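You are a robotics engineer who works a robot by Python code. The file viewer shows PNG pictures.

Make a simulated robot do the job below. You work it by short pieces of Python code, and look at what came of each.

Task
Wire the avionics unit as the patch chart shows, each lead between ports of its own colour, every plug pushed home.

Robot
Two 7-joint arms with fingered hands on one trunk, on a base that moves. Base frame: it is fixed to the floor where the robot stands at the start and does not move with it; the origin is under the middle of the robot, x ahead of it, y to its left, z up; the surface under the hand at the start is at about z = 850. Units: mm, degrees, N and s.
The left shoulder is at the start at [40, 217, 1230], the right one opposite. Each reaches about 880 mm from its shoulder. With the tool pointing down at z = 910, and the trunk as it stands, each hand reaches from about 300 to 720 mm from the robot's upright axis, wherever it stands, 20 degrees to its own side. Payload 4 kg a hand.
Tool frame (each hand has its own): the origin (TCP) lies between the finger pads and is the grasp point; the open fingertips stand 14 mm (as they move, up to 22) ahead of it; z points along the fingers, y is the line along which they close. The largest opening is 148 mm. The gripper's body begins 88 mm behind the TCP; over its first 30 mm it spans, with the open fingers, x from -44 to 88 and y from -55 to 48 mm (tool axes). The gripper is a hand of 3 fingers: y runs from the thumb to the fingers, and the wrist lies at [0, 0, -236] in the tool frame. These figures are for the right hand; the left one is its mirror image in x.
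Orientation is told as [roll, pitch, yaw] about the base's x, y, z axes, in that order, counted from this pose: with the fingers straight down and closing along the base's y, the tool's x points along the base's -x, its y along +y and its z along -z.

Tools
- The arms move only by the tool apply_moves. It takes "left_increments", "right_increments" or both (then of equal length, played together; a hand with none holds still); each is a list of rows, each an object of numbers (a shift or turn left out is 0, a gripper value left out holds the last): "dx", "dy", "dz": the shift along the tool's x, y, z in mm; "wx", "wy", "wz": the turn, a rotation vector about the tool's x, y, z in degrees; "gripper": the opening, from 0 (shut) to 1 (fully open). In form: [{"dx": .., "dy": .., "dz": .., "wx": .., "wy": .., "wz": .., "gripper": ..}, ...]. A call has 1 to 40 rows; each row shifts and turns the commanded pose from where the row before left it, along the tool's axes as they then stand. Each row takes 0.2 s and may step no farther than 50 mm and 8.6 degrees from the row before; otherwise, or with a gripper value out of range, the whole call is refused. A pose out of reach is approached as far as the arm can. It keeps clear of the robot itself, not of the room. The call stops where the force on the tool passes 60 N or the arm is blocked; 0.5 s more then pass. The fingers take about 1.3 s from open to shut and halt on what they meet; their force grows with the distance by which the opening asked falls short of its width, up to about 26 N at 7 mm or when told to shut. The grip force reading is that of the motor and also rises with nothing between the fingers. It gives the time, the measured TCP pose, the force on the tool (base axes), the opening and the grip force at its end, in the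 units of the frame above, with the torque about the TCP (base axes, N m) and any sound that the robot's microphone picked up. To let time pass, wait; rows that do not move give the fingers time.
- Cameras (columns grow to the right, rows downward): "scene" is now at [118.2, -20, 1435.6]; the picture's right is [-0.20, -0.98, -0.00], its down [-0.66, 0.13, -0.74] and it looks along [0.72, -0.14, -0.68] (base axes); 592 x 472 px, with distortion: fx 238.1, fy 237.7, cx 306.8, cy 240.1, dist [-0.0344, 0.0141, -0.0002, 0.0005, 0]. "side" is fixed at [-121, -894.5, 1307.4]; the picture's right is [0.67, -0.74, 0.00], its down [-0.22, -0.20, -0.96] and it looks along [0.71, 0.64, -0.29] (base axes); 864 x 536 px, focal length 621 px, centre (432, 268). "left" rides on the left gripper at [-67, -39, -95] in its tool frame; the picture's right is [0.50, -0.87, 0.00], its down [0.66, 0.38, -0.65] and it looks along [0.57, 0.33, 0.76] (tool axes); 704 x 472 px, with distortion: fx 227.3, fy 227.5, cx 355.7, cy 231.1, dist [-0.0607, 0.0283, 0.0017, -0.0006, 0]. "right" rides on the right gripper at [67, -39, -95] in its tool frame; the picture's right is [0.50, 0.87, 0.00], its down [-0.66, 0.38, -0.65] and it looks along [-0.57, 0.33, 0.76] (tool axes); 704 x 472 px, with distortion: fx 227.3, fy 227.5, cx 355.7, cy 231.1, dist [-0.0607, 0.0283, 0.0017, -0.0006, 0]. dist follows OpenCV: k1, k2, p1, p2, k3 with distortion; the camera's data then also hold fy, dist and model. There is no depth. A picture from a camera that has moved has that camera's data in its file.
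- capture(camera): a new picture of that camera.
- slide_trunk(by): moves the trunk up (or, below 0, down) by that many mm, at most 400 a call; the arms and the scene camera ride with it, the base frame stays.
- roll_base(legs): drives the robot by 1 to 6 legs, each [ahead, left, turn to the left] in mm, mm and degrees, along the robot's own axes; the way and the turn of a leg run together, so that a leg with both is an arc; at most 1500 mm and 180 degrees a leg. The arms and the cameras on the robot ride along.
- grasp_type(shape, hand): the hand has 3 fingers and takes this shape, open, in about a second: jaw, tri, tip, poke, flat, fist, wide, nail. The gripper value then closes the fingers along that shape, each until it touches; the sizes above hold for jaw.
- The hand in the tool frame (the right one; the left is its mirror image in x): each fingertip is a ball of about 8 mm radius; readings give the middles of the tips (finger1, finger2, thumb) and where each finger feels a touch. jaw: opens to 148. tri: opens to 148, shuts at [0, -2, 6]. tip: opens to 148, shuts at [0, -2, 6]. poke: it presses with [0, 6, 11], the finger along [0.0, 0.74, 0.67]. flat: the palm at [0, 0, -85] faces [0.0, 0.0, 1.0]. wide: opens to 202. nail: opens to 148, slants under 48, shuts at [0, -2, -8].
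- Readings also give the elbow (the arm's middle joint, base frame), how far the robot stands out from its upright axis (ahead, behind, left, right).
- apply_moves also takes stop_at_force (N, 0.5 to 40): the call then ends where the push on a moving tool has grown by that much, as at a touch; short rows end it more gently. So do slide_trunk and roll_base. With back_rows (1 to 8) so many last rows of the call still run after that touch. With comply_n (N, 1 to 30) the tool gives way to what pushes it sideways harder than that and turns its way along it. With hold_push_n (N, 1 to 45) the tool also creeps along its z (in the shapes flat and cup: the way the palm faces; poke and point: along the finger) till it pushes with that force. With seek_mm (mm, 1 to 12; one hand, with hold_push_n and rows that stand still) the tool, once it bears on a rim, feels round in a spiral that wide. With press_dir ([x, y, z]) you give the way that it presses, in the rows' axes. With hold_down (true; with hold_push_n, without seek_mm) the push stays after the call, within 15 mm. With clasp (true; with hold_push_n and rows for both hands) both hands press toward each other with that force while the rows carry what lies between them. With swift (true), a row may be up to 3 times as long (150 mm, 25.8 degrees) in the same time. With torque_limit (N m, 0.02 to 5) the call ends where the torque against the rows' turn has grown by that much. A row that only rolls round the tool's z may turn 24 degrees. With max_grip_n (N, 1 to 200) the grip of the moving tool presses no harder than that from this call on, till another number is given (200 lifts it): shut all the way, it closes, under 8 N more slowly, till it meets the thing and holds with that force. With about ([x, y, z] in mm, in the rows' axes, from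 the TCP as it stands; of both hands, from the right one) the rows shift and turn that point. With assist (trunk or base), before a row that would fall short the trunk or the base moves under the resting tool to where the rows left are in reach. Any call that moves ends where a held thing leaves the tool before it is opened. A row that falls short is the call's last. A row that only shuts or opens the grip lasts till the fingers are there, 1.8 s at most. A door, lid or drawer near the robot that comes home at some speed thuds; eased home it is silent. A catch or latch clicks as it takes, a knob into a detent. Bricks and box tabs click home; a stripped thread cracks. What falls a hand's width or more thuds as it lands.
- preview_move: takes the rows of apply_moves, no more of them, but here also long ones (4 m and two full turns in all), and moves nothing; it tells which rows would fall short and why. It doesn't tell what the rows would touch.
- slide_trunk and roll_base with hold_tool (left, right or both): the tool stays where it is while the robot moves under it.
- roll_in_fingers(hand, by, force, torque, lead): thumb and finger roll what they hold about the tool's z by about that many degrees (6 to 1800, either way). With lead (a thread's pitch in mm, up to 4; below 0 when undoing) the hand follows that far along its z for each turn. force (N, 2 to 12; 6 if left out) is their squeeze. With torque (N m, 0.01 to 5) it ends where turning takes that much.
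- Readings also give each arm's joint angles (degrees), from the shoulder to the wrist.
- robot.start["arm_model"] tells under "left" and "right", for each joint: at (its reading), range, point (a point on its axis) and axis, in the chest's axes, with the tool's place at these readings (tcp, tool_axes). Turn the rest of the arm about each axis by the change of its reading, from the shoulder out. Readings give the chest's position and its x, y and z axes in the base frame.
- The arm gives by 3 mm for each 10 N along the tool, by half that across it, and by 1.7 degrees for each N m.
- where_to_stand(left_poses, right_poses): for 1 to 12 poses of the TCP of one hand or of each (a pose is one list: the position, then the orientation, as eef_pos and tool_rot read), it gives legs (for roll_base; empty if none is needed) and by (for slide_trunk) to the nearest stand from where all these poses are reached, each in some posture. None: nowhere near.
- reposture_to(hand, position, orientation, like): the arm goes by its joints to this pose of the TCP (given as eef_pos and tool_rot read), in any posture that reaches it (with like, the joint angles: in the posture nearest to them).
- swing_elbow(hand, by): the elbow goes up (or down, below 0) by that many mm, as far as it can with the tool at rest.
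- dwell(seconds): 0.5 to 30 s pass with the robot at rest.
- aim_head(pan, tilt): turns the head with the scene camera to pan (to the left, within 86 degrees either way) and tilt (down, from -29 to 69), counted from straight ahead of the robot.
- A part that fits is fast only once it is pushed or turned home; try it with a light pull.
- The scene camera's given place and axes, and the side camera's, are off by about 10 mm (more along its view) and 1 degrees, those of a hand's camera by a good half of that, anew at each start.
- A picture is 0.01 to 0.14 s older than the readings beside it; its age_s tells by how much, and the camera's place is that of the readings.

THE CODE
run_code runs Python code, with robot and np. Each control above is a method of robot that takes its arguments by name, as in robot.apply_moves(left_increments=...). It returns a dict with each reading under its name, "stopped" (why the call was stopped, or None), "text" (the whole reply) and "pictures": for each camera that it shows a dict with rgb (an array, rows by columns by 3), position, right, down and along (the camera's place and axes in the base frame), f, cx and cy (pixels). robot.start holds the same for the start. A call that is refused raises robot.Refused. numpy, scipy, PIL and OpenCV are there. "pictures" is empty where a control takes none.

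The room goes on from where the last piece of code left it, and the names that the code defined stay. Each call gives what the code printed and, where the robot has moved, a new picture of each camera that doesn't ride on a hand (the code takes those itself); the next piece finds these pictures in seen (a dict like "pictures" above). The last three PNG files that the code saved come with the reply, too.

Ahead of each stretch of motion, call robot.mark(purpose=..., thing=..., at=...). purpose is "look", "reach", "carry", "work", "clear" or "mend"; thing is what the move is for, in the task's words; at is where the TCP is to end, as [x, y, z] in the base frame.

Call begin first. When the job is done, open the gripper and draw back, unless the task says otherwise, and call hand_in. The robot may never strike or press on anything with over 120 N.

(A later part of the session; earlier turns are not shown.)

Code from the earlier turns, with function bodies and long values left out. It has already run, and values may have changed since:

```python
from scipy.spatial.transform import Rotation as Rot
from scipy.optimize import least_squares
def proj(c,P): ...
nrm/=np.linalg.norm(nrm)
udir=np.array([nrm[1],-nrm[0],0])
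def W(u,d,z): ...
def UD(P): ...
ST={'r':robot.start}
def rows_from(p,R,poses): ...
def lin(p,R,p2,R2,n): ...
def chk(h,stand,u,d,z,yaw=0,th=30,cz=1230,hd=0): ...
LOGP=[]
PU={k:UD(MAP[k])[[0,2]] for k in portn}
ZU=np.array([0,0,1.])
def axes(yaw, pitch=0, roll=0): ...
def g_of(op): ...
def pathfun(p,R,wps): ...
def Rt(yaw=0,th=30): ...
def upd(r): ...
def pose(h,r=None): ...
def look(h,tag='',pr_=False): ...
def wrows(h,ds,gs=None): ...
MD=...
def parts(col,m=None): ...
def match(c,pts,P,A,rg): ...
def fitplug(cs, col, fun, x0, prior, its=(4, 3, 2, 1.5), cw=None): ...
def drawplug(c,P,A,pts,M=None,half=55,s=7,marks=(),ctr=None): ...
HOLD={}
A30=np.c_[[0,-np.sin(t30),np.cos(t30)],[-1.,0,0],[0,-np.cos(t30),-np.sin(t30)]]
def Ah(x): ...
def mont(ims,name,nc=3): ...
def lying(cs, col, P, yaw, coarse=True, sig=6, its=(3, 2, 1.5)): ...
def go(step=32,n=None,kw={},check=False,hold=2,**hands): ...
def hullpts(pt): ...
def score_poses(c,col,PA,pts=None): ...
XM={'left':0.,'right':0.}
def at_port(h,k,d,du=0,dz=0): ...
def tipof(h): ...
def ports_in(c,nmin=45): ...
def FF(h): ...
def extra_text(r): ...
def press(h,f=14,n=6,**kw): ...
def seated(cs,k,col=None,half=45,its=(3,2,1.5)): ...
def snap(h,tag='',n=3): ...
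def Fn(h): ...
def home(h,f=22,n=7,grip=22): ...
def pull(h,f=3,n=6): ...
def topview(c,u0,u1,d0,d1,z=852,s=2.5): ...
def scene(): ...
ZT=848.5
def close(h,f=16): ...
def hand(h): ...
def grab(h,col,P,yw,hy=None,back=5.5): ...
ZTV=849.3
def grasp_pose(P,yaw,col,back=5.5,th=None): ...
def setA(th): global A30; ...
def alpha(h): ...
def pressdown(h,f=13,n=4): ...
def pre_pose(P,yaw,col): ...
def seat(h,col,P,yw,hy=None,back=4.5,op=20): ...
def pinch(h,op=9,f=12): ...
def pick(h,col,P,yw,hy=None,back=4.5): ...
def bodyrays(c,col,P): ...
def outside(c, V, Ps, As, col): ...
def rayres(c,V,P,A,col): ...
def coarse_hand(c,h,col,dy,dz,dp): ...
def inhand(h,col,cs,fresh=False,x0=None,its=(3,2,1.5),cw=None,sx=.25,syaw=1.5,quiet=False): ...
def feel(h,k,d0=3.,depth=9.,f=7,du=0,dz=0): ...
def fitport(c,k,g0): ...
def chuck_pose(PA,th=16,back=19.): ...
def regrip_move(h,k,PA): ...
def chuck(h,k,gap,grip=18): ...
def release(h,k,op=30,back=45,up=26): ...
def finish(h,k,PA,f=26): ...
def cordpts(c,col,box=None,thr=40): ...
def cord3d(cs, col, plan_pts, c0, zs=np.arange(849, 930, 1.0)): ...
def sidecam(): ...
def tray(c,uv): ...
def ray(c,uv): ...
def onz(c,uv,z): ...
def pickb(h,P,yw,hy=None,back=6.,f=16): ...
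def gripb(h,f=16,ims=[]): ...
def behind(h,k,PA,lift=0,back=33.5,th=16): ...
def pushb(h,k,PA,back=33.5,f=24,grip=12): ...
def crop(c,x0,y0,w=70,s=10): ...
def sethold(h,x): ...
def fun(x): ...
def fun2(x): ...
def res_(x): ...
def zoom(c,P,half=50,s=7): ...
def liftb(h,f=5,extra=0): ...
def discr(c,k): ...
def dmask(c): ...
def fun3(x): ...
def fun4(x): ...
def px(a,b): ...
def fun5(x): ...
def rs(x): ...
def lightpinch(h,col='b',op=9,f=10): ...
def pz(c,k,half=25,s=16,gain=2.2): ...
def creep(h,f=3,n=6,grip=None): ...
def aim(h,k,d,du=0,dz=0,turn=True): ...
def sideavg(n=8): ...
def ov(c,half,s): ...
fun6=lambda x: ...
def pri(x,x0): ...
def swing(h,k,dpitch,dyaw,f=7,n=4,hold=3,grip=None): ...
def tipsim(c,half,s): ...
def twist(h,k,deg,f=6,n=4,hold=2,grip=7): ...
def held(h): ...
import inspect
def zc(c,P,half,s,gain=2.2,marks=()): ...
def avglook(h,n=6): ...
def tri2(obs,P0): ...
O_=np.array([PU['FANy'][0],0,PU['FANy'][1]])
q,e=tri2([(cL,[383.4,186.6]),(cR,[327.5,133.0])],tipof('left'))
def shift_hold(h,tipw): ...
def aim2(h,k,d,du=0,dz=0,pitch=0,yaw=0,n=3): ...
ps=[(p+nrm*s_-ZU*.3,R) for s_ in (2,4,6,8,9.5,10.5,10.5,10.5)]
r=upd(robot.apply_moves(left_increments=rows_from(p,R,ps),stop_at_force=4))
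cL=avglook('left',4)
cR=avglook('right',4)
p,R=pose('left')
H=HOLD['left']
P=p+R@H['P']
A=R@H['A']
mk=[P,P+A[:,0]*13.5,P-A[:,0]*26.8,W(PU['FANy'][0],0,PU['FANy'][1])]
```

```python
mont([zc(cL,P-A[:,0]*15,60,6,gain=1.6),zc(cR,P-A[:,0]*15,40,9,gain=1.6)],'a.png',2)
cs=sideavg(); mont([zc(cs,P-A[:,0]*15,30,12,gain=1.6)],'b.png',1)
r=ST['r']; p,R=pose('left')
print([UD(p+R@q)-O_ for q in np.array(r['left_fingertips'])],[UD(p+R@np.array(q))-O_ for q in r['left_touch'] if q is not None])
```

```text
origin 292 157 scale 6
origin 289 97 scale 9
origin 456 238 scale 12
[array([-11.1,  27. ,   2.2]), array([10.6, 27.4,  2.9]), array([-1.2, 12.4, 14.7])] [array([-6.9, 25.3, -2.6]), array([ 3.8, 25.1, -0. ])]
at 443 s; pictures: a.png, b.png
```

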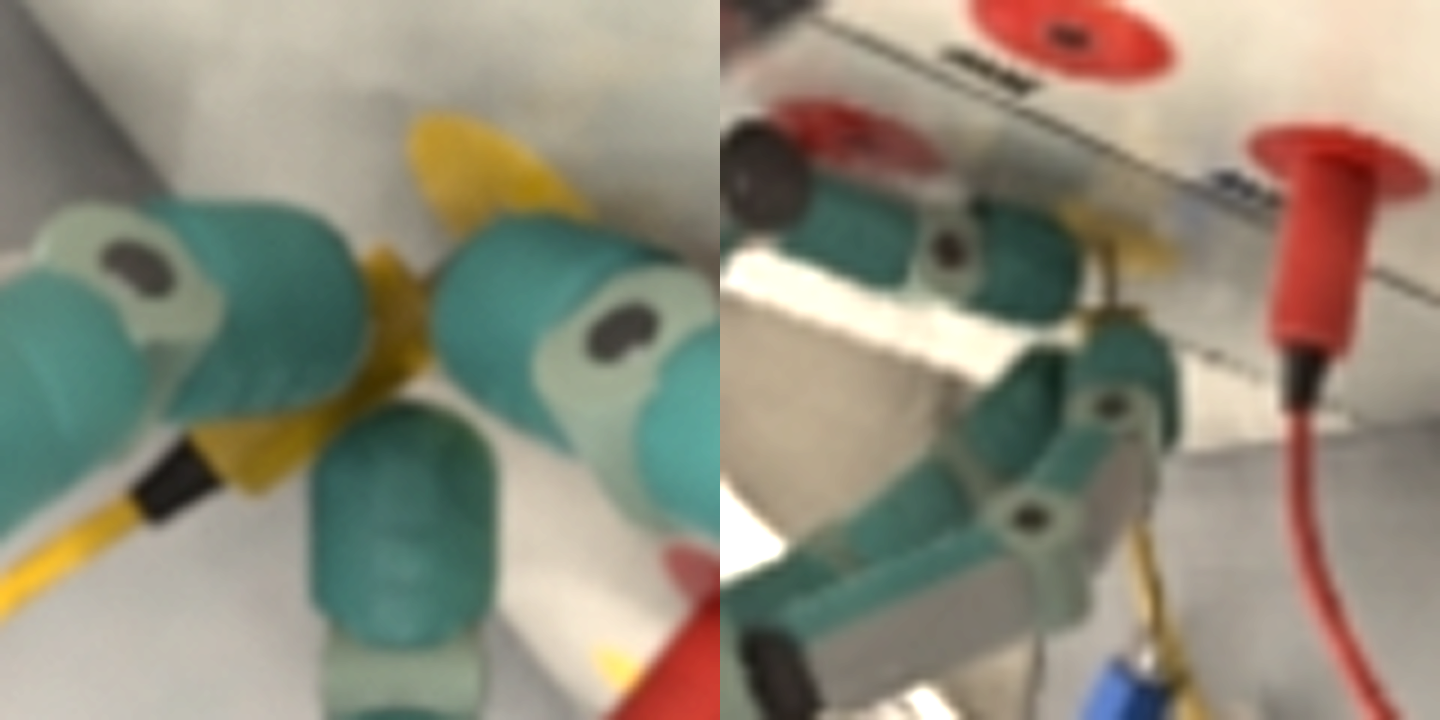

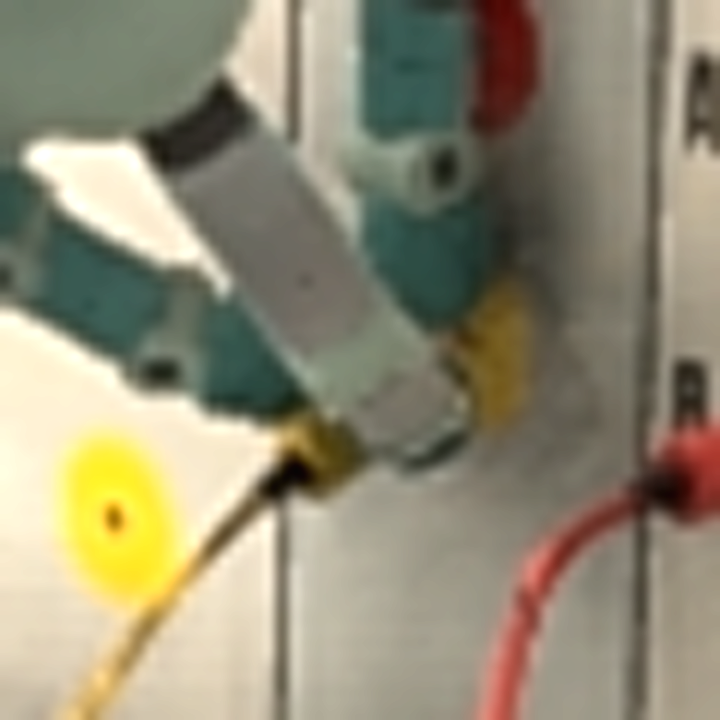

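```python
Pk=W(PU['FANy'][0],0,PU['FANy'][1]); pts=parts('y')
def funx(x):
    A=axes(x[1],x[2]); return Pk+udir*x[3]+ZU*x[4]-A[:,0]*x[0],A,pts
G=[np.array([g_,yw,pi,0,0]) for g_ in np.arange(6,16,.8) for pi in np.arange(4,30,2) for yw in (-6,-3,0,3,6)]
s_=score_poses(cL,'y',[funx(x)[:2] for x in G],pts); x0=G[int(np.argmax(s_))]; print(x0)
x,M,f=fitplug([cL,cR],'y',funx,x0,lambda x:np.r_[(x[0]-x0[0])/4,x[1]/5,(x[2]-x0[2])/8,x[3:]/1.0],(3,2,1.5)); print(x,[len(m['idx']) for m in M])
mont([drawplug(c,*funx(x),m,half=hf,s=s) for c,m,hf,s in zip([cL,cR],M,(55,30),(7,12))],'a.png',2)
# manual points
print(tri2([(cL,[292+440/6-.5,157+268/6-.5]),(cR,[310+(1137-740)/18-.5,107+330/18-.5])],Pk)[0]-Pk)
```

```text
[14.  6. 26.  0.  0.]
[13.3  7.1 25.7 -0.7  0.5] [67, 69]
[-7.2  0.8 -3.5]
at 443 s; pictures: a.png
```

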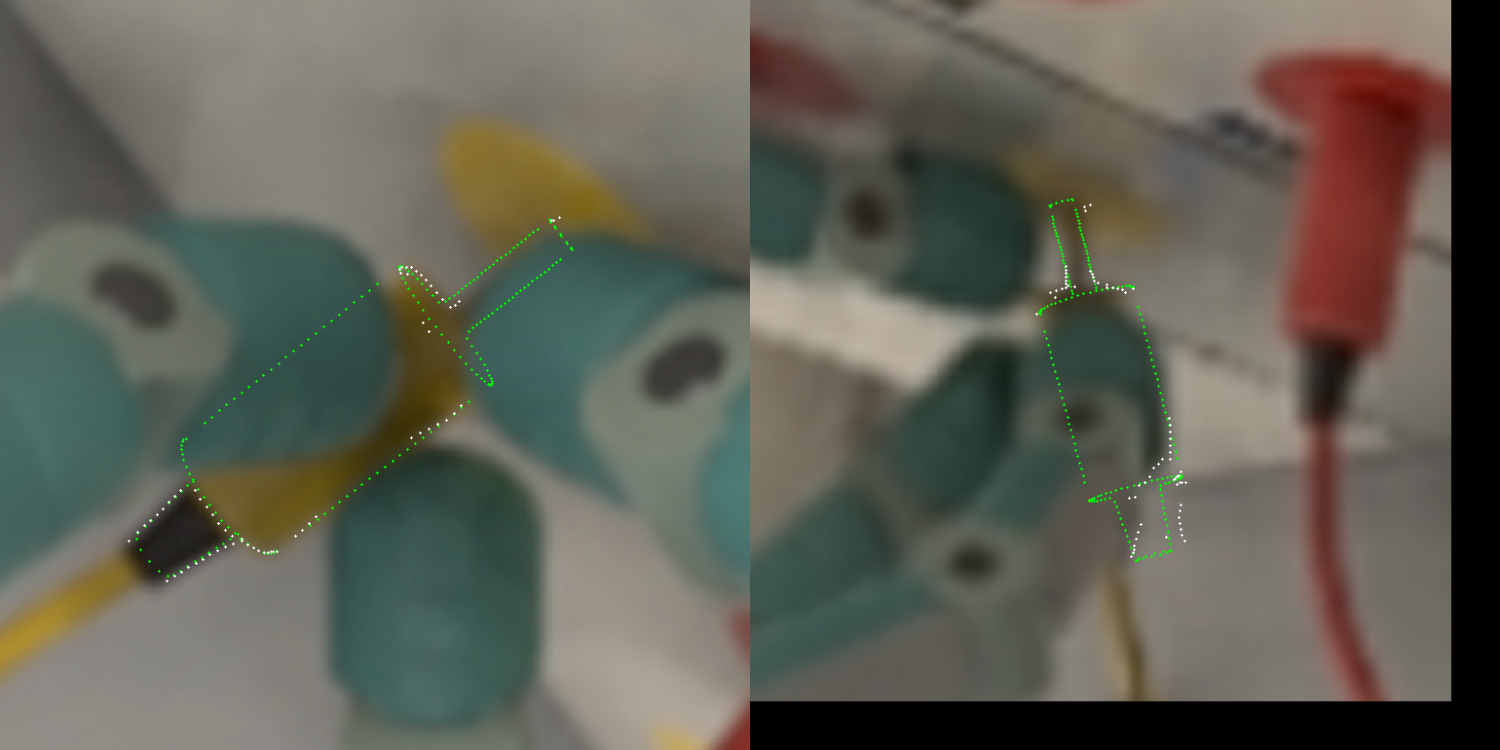

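```python
h='left'; k='FANy'
Aq=axes(-2,15); Pq=Pk-Aq[:,0]*11.7
R1=Rt(0,8); p1=Pq-Aq[:,0]*19-R1@np.array([0,1.5,6.])
p0,R0=pose(h); m=np.array([0,8,6.]); M0=p0+R0@m; M1=p1+R1@m
print(UD(M0)-O_,UD(M1)-O_)
rv=Rot.from_matrix(R0.T@R1).as_rotvec(); n=5; print(np.degrees(np.linalg.norm(rv)))
ps=[]
for i,s_ in enumerate([.04,.25,.52,.8,1.]):
    Ri=R0@Rot.from_rotvec(rv*(i+1)/n).as_matrix(); Mi=M0+(M1-M0)*s_; ps.append((Mi-Ri@m,Ri))
ps[0]=ps[0]+(g_of(19),); ps[1]=ps[1]+(g_of(26),)
ps+=[(p1,R1),(p1,R1,0.),(p1,R1),(p1,R1)]
rows=rows_from(p0,R0,ps); print([round(float(np.linalg.norm([r_['wx'],r_['wy'],r_['wz']])),2) for r_ in rows])
print(robot.preview_move(left_increments=rows)['text'])
```

```text
[-1.2 27.8  0.7] [ -1.   30.5 -14.4]
41.83507008344186
[8.37, 8.37, 8.37, 8.37, 8.37, 0.0, 0.0, 0.0, 0.0]
every row is in reach
left fingertips at the last pose, as now bent (base frame): [[795.0, -198.0, 935.0], [792.0, -220.0, 935.0], [796.0, -209.0, 952.0]]
at 443 s; pictures: scene, side
```

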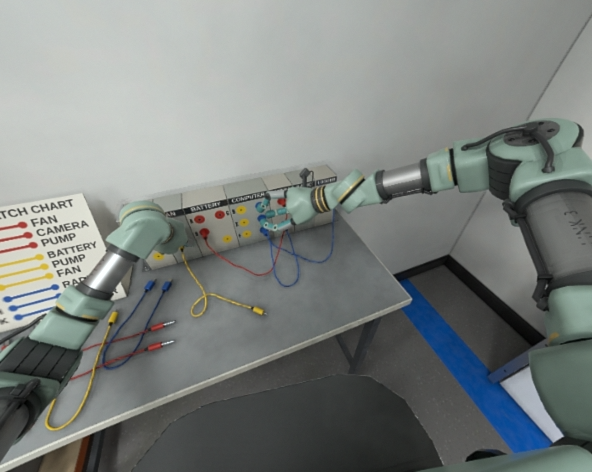

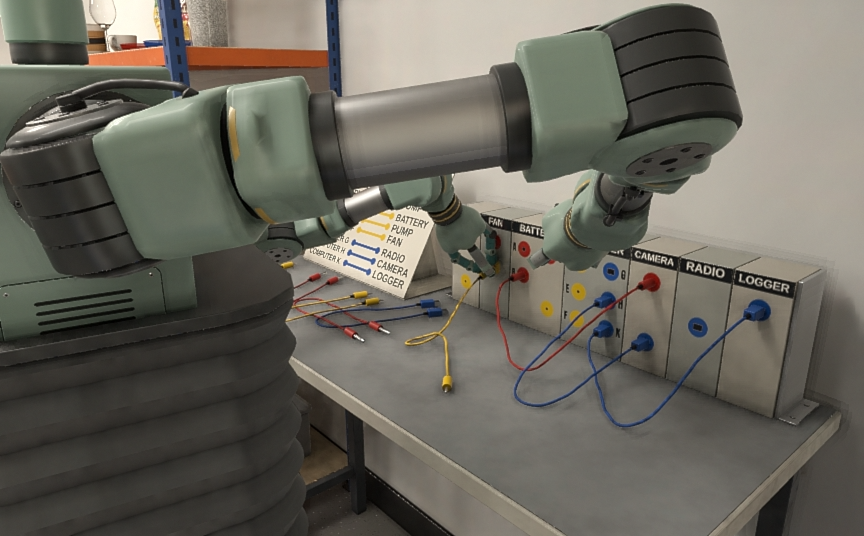

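```python
robot.mark(purpose='mend',thing='yellow plug hanging in the FAN port: three-finger grip',at=list(p1))
r=upd(robot.apply_moves(left_increments=rows,max_grip_n=12)); print(extra_text(r),Fn('left')); hand('left')
cL=avglook('left',3); cR=avglook('right',3)
mont([zc(cL,Pq-Aq[:,0]*10,60,6,gain=1.6),zc(cR,Pq-Aq[:,0]*10,40,9,gain=1.6)],'a.png',2)
```

```text
[] [-0.4  0.7 -0.4]
 tips [[-5.8, 4.4, 5.8], [6.1, 4.2, 6.2], [0.1, -6.3, 6.1]] touch None gf 12.2 F [-0.6, 0.5, -0.4] 
origin 303 146 scale 6
origin 291 97 scale 9
at 446 s; pictures: scene, side, a.png
```

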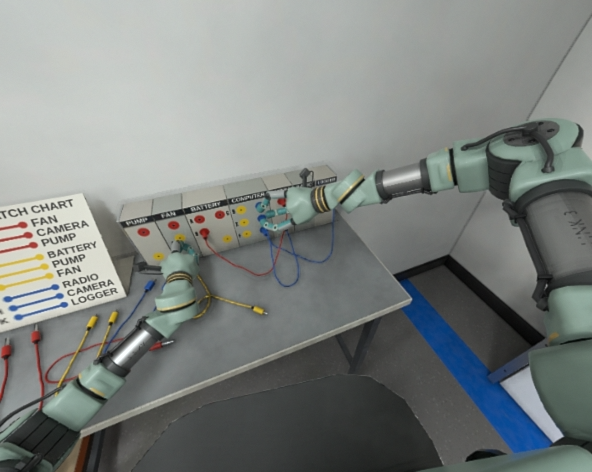

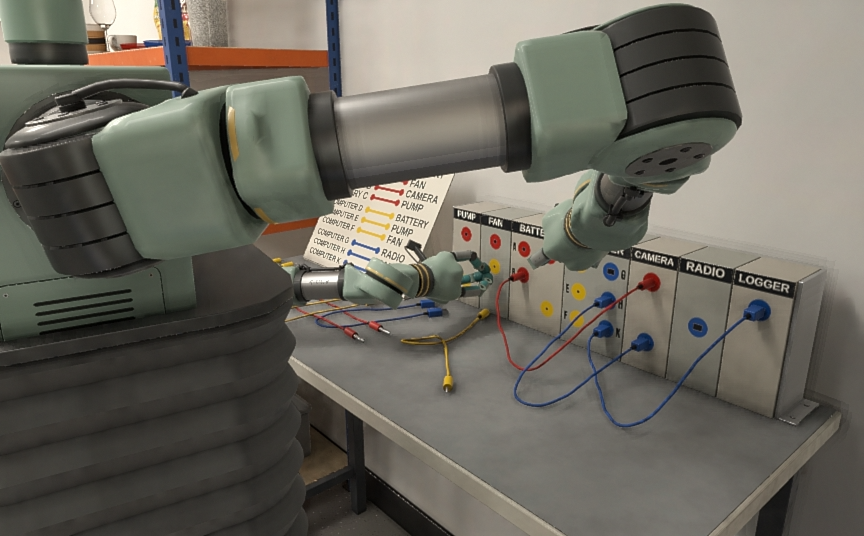

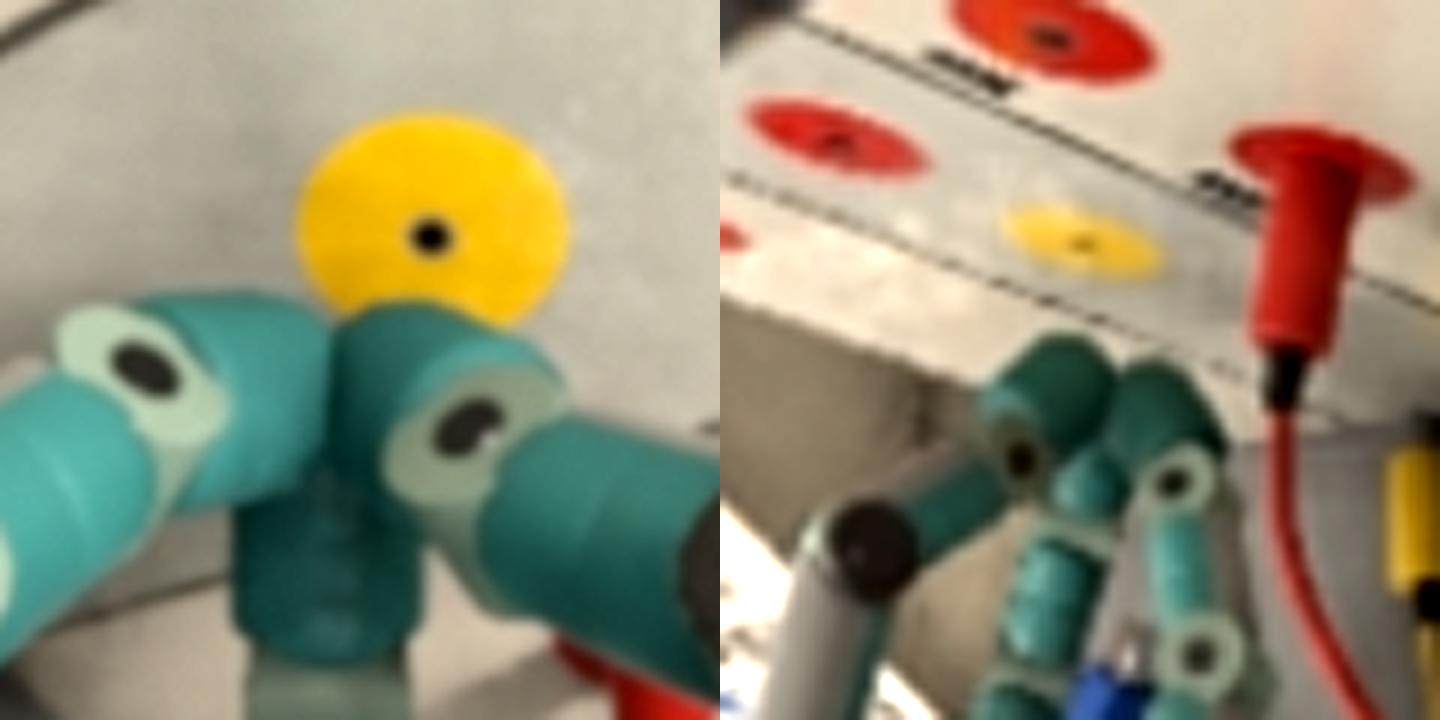

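```python
print(type(LOGP),len(LOGP)); print(str(LOGP)[:1500])
c=look('left','x'); cR=look('right','x')
mont([c['rgb'],cR['rgb']],'a.png',2)
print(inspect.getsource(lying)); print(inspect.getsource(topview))
```

```text
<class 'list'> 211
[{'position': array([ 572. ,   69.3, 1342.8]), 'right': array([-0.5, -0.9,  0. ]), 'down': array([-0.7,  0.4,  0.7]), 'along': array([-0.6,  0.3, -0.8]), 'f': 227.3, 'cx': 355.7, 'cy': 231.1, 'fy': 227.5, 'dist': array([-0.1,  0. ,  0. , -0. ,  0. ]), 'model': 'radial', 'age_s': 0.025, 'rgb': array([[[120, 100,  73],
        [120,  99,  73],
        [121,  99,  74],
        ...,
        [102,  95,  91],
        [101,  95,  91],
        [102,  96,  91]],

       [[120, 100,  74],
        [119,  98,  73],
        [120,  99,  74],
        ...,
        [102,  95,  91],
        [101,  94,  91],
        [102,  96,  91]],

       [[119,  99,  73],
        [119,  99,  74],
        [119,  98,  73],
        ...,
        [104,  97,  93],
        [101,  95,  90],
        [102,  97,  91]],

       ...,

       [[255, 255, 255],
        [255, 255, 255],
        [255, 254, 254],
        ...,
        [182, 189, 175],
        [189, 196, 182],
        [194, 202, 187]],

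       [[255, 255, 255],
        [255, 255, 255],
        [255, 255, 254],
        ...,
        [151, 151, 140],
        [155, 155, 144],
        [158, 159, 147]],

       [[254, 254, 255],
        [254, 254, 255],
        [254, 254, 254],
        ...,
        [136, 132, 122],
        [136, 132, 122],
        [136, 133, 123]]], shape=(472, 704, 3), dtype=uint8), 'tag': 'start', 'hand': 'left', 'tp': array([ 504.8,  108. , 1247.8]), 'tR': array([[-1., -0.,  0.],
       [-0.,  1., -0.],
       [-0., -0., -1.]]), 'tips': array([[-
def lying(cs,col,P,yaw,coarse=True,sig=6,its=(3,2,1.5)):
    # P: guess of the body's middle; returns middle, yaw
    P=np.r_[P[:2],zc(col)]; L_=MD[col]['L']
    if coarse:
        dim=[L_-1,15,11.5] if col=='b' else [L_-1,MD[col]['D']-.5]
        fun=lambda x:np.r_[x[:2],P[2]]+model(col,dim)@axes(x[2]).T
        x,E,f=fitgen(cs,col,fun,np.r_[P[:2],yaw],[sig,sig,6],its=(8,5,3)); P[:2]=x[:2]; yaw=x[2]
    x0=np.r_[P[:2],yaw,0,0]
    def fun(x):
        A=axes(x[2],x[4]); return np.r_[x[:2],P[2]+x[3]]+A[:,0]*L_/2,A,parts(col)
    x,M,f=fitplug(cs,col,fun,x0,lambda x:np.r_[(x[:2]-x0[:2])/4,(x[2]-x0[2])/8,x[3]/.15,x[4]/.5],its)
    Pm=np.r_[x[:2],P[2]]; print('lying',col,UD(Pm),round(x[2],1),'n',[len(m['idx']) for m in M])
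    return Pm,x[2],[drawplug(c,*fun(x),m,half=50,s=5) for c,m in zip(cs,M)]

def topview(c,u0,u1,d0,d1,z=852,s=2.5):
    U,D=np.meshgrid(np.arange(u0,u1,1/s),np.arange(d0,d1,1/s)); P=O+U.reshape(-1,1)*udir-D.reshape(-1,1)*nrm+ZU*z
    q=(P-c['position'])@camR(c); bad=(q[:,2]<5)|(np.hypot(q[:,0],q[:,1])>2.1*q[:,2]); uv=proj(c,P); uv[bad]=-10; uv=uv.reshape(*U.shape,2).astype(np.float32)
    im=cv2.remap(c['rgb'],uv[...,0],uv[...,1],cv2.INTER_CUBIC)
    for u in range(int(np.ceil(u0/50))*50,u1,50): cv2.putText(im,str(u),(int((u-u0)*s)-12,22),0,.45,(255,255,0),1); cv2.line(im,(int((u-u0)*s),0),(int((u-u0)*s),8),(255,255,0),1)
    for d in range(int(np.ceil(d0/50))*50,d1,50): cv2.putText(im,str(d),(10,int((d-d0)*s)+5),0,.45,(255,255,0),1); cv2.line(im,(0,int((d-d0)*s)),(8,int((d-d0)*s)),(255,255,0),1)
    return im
at 446 s; pictures: a.png
```

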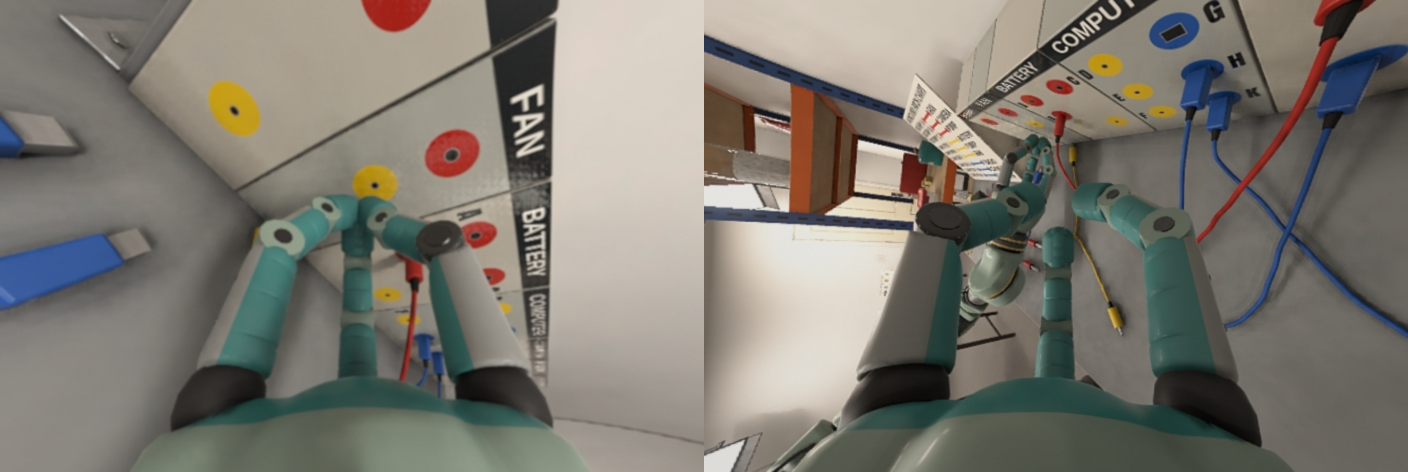

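```python
zm=zc
import linecache,re
keys=[k_ for k_ in linecache.cache if not k_.endswith('.py')]
print(len(keys),keys[:3],keys[-3:])
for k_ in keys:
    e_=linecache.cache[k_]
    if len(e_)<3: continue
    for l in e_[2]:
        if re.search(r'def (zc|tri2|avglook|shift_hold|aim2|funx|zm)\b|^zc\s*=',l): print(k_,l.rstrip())
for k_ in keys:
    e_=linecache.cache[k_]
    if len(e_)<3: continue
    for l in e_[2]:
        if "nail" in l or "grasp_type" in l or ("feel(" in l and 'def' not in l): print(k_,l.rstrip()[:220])
```

```text
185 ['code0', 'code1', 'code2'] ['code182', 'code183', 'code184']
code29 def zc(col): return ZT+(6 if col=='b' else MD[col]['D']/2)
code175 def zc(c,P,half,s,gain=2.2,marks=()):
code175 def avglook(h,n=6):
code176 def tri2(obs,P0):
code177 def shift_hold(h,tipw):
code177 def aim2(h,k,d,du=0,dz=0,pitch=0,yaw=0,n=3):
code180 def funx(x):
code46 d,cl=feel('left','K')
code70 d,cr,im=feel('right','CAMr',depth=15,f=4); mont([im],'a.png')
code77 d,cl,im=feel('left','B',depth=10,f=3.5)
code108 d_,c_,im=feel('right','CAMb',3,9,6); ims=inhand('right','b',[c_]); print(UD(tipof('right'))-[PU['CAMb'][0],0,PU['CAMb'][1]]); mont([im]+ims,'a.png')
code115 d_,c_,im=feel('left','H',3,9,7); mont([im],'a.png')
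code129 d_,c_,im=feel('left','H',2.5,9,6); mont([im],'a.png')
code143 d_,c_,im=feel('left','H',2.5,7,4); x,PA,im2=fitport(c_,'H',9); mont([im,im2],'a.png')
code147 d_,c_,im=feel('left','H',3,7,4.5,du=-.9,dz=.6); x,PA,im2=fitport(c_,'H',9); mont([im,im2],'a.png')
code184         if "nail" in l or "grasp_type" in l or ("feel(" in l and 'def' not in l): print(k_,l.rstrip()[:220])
at 446 s; pictures: none, as the robot has not moved
```

```python
def zc(col): return ZT+(6 if col=='b' else MD[col]['D']/2)
print(ZT,ZTV)
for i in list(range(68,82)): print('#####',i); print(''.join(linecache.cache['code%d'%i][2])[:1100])
```

```text
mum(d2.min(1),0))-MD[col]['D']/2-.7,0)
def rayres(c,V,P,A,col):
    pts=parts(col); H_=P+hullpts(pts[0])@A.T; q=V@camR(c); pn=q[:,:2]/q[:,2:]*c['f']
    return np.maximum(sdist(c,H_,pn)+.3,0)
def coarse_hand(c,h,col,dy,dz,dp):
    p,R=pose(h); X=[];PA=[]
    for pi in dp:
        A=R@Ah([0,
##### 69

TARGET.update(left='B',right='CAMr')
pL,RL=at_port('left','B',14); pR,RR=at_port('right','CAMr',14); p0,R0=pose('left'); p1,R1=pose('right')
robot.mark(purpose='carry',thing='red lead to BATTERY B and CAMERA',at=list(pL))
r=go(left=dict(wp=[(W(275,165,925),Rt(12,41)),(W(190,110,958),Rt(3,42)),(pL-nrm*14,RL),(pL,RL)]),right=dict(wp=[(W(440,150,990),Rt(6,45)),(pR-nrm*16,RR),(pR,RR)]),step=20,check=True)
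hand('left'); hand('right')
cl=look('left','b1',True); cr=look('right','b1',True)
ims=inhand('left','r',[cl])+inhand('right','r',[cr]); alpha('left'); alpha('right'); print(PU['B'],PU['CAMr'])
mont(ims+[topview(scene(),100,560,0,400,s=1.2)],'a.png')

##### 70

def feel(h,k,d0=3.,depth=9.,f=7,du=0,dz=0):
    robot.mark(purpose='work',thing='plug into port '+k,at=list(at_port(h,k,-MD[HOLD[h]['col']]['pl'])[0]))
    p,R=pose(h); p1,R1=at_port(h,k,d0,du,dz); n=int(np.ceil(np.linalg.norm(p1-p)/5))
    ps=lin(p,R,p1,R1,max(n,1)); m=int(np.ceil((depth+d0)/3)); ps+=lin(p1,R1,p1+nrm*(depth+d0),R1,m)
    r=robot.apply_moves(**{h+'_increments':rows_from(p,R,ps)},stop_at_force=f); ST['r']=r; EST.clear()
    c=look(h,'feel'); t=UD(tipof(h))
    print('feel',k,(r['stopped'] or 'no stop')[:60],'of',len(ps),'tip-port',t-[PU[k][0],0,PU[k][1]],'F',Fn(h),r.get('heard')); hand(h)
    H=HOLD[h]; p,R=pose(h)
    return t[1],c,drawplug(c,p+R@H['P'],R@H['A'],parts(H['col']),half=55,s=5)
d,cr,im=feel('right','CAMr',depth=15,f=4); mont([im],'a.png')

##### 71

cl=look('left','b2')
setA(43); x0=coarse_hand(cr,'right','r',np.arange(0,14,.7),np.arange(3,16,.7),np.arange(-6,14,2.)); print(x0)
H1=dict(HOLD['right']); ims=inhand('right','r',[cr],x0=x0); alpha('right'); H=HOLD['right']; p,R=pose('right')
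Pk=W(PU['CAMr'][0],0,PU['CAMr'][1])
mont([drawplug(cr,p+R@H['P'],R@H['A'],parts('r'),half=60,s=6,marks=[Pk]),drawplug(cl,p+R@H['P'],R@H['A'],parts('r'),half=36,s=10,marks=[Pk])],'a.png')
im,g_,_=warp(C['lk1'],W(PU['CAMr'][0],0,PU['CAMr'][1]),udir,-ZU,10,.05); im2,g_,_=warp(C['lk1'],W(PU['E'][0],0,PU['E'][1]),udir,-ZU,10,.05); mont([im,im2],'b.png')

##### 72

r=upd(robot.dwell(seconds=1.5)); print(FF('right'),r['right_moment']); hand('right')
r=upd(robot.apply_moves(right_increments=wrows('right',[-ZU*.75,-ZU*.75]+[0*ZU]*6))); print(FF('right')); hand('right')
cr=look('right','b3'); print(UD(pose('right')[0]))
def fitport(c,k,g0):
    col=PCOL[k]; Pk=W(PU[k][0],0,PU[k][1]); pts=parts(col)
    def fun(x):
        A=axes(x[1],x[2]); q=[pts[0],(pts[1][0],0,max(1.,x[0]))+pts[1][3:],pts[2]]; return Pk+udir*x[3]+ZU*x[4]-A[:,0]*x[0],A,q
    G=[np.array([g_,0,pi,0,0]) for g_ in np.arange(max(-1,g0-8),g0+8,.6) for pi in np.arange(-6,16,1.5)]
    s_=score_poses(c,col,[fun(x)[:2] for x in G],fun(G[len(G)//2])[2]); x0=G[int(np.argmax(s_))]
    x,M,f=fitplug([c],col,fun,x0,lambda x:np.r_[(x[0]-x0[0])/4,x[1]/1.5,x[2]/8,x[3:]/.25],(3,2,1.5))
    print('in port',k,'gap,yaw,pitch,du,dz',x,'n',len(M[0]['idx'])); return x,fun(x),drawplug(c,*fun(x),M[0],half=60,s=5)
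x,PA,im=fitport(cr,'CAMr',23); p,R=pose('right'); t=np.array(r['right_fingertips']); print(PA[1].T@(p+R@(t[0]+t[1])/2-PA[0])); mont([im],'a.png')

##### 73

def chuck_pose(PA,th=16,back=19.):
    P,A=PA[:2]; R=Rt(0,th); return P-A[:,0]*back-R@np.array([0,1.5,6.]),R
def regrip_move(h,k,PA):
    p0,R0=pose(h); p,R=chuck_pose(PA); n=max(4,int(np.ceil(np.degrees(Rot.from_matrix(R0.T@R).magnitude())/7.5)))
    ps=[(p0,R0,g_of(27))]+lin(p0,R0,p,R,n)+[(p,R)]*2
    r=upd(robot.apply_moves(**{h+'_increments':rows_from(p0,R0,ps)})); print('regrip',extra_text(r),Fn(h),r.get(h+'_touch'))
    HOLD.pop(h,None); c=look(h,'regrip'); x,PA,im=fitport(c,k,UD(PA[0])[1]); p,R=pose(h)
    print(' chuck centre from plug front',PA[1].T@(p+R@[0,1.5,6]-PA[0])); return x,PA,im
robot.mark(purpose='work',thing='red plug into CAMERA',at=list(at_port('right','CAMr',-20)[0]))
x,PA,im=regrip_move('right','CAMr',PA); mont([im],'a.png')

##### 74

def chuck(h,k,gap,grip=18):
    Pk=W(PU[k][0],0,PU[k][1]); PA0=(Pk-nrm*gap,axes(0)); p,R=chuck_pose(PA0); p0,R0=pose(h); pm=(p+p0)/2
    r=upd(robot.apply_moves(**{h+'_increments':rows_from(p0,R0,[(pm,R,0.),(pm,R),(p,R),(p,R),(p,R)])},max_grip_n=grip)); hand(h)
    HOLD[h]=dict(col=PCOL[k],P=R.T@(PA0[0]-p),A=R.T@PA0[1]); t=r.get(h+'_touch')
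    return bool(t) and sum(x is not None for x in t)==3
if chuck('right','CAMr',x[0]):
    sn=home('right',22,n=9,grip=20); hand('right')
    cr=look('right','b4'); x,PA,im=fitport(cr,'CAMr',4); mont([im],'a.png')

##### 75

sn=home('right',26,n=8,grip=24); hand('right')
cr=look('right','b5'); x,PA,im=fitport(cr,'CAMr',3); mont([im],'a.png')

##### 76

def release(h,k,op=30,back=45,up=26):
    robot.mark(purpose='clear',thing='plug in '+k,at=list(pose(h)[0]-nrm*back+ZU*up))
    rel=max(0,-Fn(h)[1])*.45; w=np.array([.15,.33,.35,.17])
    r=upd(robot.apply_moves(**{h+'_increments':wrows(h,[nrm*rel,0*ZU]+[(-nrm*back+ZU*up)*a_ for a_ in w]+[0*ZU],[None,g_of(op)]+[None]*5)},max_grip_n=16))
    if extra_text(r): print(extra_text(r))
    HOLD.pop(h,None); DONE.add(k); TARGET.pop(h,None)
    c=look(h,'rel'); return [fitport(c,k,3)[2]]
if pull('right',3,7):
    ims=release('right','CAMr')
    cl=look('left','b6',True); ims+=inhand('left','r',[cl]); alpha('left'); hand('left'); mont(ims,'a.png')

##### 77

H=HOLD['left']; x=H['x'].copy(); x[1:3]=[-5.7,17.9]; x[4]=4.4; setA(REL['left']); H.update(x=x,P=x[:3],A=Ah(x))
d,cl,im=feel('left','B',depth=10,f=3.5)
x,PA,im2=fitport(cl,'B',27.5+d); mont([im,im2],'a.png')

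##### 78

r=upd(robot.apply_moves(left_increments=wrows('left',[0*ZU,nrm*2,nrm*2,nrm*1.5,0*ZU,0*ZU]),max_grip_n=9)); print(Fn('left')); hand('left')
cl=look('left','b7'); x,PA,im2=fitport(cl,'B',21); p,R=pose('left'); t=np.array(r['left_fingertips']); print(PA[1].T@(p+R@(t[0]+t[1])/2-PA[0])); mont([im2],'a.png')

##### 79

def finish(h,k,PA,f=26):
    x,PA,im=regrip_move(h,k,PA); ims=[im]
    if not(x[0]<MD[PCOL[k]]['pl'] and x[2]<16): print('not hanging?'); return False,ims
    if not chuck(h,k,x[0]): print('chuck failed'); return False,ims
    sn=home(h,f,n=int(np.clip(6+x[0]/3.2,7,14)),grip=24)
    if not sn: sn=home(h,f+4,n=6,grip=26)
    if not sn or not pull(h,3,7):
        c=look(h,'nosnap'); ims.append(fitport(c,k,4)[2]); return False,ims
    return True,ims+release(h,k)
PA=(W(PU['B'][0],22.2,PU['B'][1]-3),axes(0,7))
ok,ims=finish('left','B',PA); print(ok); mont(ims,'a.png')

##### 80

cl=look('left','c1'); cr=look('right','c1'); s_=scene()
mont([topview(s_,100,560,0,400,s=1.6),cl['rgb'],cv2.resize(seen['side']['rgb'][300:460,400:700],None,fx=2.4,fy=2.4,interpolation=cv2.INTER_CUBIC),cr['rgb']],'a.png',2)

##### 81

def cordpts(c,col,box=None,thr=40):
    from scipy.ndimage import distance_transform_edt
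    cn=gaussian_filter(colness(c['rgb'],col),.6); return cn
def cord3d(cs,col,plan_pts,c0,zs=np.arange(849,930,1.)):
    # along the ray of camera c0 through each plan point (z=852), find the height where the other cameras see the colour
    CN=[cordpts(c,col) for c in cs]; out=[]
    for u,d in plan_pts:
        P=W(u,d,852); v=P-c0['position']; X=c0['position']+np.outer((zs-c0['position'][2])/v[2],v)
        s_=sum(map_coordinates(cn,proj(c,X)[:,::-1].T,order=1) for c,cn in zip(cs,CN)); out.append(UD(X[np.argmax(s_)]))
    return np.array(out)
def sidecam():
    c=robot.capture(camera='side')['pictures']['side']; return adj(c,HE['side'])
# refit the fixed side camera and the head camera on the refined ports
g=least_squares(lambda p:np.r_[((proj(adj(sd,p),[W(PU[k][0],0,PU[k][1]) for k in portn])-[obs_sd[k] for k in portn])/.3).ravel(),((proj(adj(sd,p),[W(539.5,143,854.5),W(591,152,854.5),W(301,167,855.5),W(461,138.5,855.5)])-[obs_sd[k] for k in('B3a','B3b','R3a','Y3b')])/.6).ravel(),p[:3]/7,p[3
at 446 s; pictures: none, as the robot has not moved
```

```python
s_=scene(); sd_=sideavg(); cR=look('right','x')
mont([topview(cR,0,320,0,330,z=856,s=2.2),topview(sd_,0,320,0,330,z=856,s=2.2)],'a.png',2)
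Pb,yb,ims=lying([cR,sd_],'y',W(85,28,856),0); Pa,ya,ims2=lying([cR,sd_],'y',W(253,283,856),-135); mont(ims+ims2,'b.png',2)
```

```text
lying y [ 79.1  26.9 855.5] 22.4 n [148, 153]
lying y [246.5 273.7 855.5] -138.1 n [207, 168]
at 446 s; pictures: a.png, b.png
```

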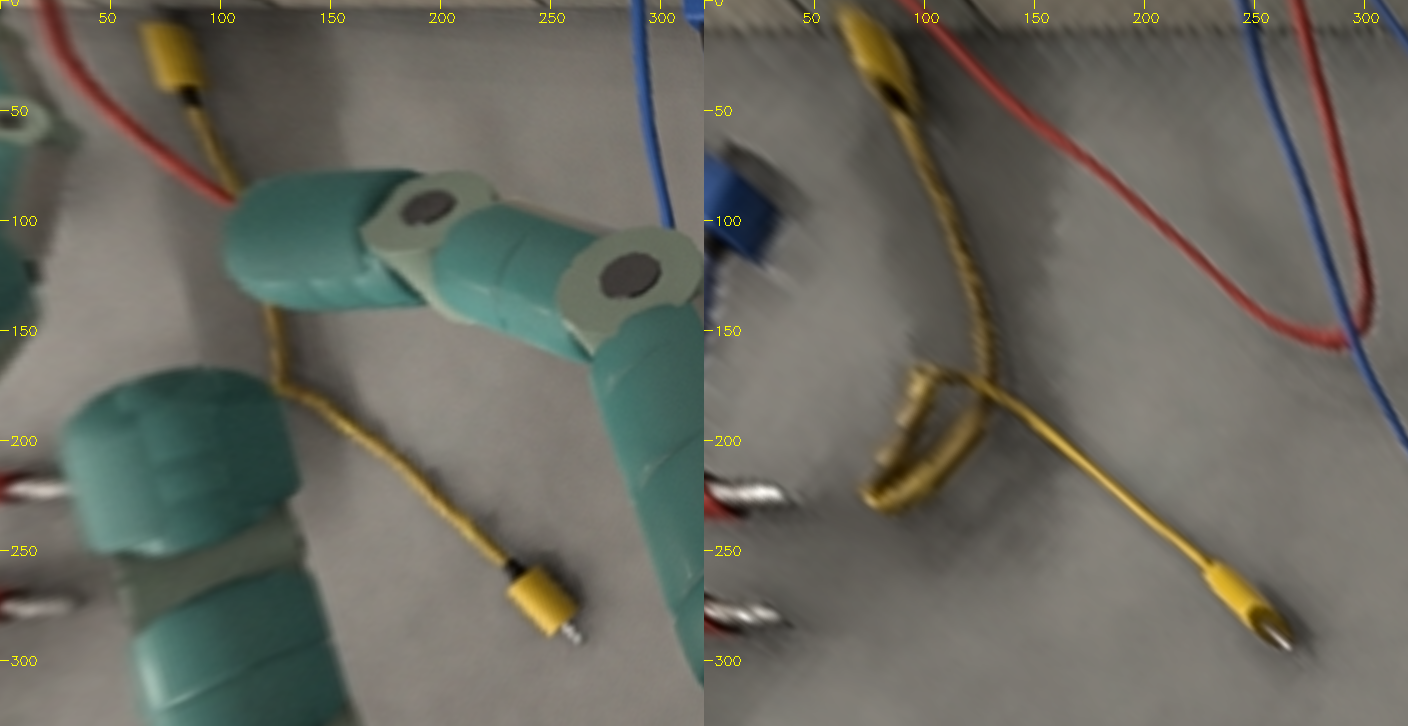

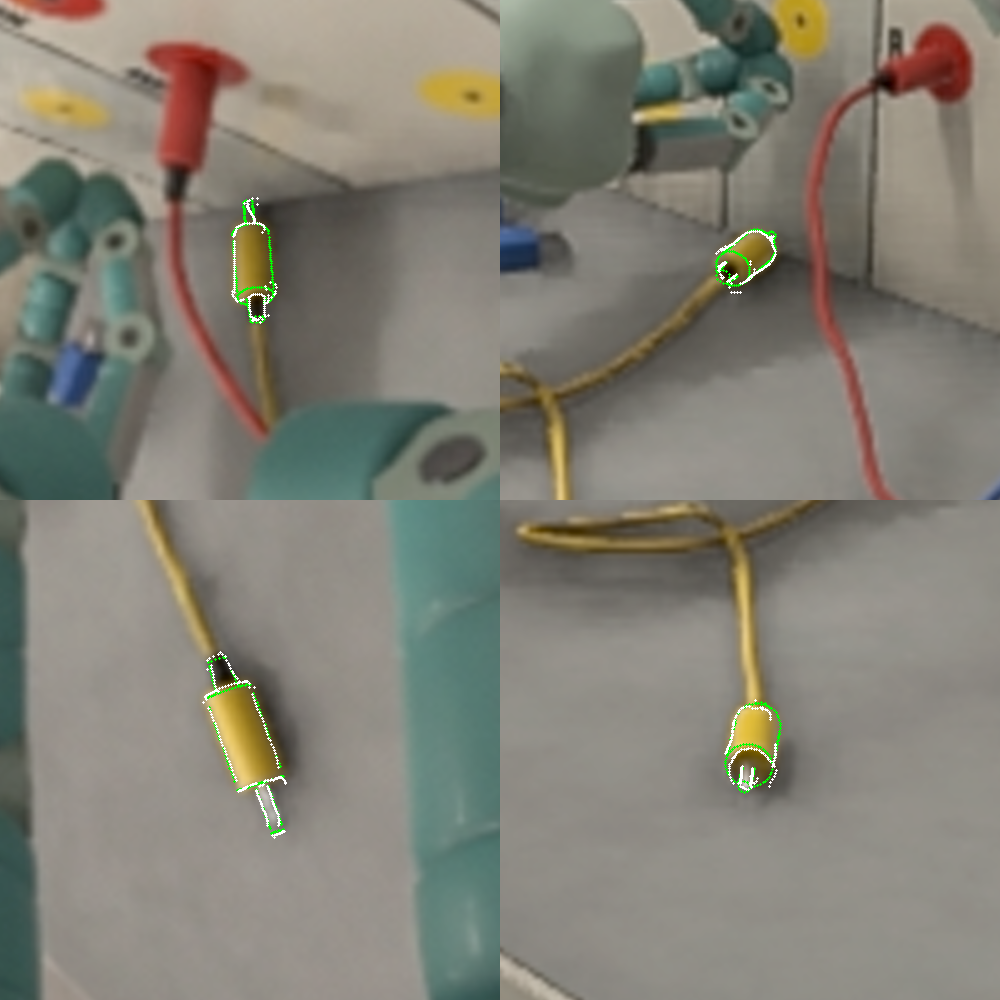

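```python
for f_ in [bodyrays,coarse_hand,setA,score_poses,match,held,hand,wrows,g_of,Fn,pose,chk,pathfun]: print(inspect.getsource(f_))
print(XM,A30)
print(cord3d([cR,sd_],'r',[(60,40),(100,90)],cR) if False else '')
```

```text
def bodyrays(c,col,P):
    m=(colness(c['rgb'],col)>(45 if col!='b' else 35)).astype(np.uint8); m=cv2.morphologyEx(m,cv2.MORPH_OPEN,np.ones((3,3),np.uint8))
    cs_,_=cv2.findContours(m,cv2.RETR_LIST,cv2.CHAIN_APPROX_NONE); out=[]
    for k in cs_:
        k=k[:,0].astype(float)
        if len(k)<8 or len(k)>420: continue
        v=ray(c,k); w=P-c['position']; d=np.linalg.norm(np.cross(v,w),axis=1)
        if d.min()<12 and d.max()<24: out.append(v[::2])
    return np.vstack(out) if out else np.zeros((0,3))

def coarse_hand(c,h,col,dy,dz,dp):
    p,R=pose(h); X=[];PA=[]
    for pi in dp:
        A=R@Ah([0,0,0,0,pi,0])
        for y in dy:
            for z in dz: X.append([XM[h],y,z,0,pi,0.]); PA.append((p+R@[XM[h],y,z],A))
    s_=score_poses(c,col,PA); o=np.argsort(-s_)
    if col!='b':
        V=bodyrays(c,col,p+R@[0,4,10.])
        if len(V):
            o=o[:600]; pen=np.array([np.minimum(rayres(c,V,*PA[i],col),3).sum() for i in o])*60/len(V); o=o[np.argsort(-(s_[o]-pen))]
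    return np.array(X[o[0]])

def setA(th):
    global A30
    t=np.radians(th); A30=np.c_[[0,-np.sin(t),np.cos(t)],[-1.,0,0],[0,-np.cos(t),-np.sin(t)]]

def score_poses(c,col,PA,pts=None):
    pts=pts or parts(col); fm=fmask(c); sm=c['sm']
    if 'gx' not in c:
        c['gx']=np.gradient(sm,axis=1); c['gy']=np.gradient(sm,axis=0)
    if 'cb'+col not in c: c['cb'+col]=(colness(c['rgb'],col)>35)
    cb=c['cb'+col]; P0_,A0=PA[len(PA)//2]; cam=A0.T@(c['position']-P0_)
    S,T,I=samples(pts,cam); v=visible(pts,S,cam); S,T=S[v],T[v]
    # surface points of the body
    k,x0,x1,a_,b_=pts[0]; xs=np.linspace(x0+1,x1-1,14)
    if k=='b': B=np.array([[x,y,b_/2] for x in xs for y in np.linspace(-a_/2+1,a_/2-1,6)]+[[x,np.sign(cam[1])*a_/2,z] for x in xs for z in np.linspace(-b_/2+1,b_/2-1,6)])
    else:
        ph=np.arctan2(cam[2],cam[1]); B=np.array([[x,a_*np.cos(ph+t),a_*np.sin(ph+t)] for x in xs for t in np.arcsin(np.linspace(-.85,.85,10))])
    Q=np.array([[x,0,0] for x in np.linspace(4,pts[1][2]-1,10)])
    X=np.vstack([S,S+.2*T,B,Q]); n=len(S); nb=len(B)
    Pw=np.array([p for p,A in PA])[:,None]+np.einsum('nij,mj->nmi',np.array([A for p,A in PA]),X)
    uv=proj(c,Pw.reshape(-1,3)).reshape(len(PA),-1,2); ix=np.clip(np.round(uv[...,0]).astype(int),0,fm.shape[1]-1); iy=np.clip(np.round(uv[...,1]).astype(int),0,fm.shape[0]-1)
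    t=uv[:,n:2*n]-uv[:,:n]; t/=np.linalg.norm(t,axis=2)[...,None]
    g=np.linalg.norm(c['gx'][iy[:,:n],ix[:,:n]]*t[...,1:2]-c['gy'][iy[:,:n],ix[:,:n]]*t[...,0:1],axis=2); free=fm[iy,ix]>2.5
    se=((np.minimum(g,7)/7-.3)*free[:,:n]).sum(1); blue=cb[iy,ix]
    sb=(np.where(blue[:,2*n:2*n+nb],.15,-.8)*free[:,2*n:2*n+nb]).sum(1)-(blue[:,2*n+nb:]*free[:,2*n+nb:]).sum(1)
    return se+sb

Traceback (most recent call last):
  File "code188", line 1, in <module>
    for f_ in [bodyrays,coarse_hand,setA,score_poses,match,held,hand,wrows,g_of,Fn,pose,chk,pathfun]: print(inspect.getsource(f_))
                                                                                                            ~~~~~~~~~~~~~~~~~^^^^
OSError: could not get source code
at 446 s; pictures: none, as the robot has not moved
```

```python
MB=np.array([0,5.2,6.]); THB=35; PB={}
def boot_pose(P,yw,hy=None,th=None,pb=34.):
    th=th or THB; hy=yw if hy is None else hy; R=Rt(hy,th); G=P-axes(yw)[:,0]*(pb-13.4); p=G-R@MB; t=np.radians(th)
    p[2]=ZTV+8.8+7.5*np.cos(t)+6*np.sin(t)-.5
    return p,R
def boot_pre(P,yw,hy=None,th=None):
    p,R=boot_pose(P,yw,hy,th); return p-axes(yw if hy is None else hy)[:,0]*10+ZU*20,R
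p,R=boot_pre(Pb,yb,10); HOLD.pop('left',None)
robot.mark(purpose='mend',thing='dropped yellow plug',at=list(boot_pose(Pb,yb,10)[0]))
r=go(left=dict(wp=[(p+ZU*22,Rt(7,28)),(p,R)],op=14),step=24,check=True,kw=dict(max_grip_n=3)); hand('left')
c=look('left','pre',True); cR=look('right','x'); Pb,yb,ims=lying([c,cR],'y',Pb,yb,coarse=False)
mont(ims+[c['rgb']],'a.png',3)
```

```text
tips [[-12.8, 8.0, 6.1], [13.0, 6.8, 6.2], [-0.2, -14.0, 6.1]] touch None gf 0.1 F [0.1, -0.2, 0.0] 
left ports ['FANr', 'A', 'C', 'PUMPy', 'FANy', 'D', 'G'] vis-read [-1.4  0.1 -0.8] maxres 0.7843295549934908
lying y [ 77.4  27.1 855.5] 19.2 n [95, 90]
at 449 s; pictures: scene, side, a.png
```

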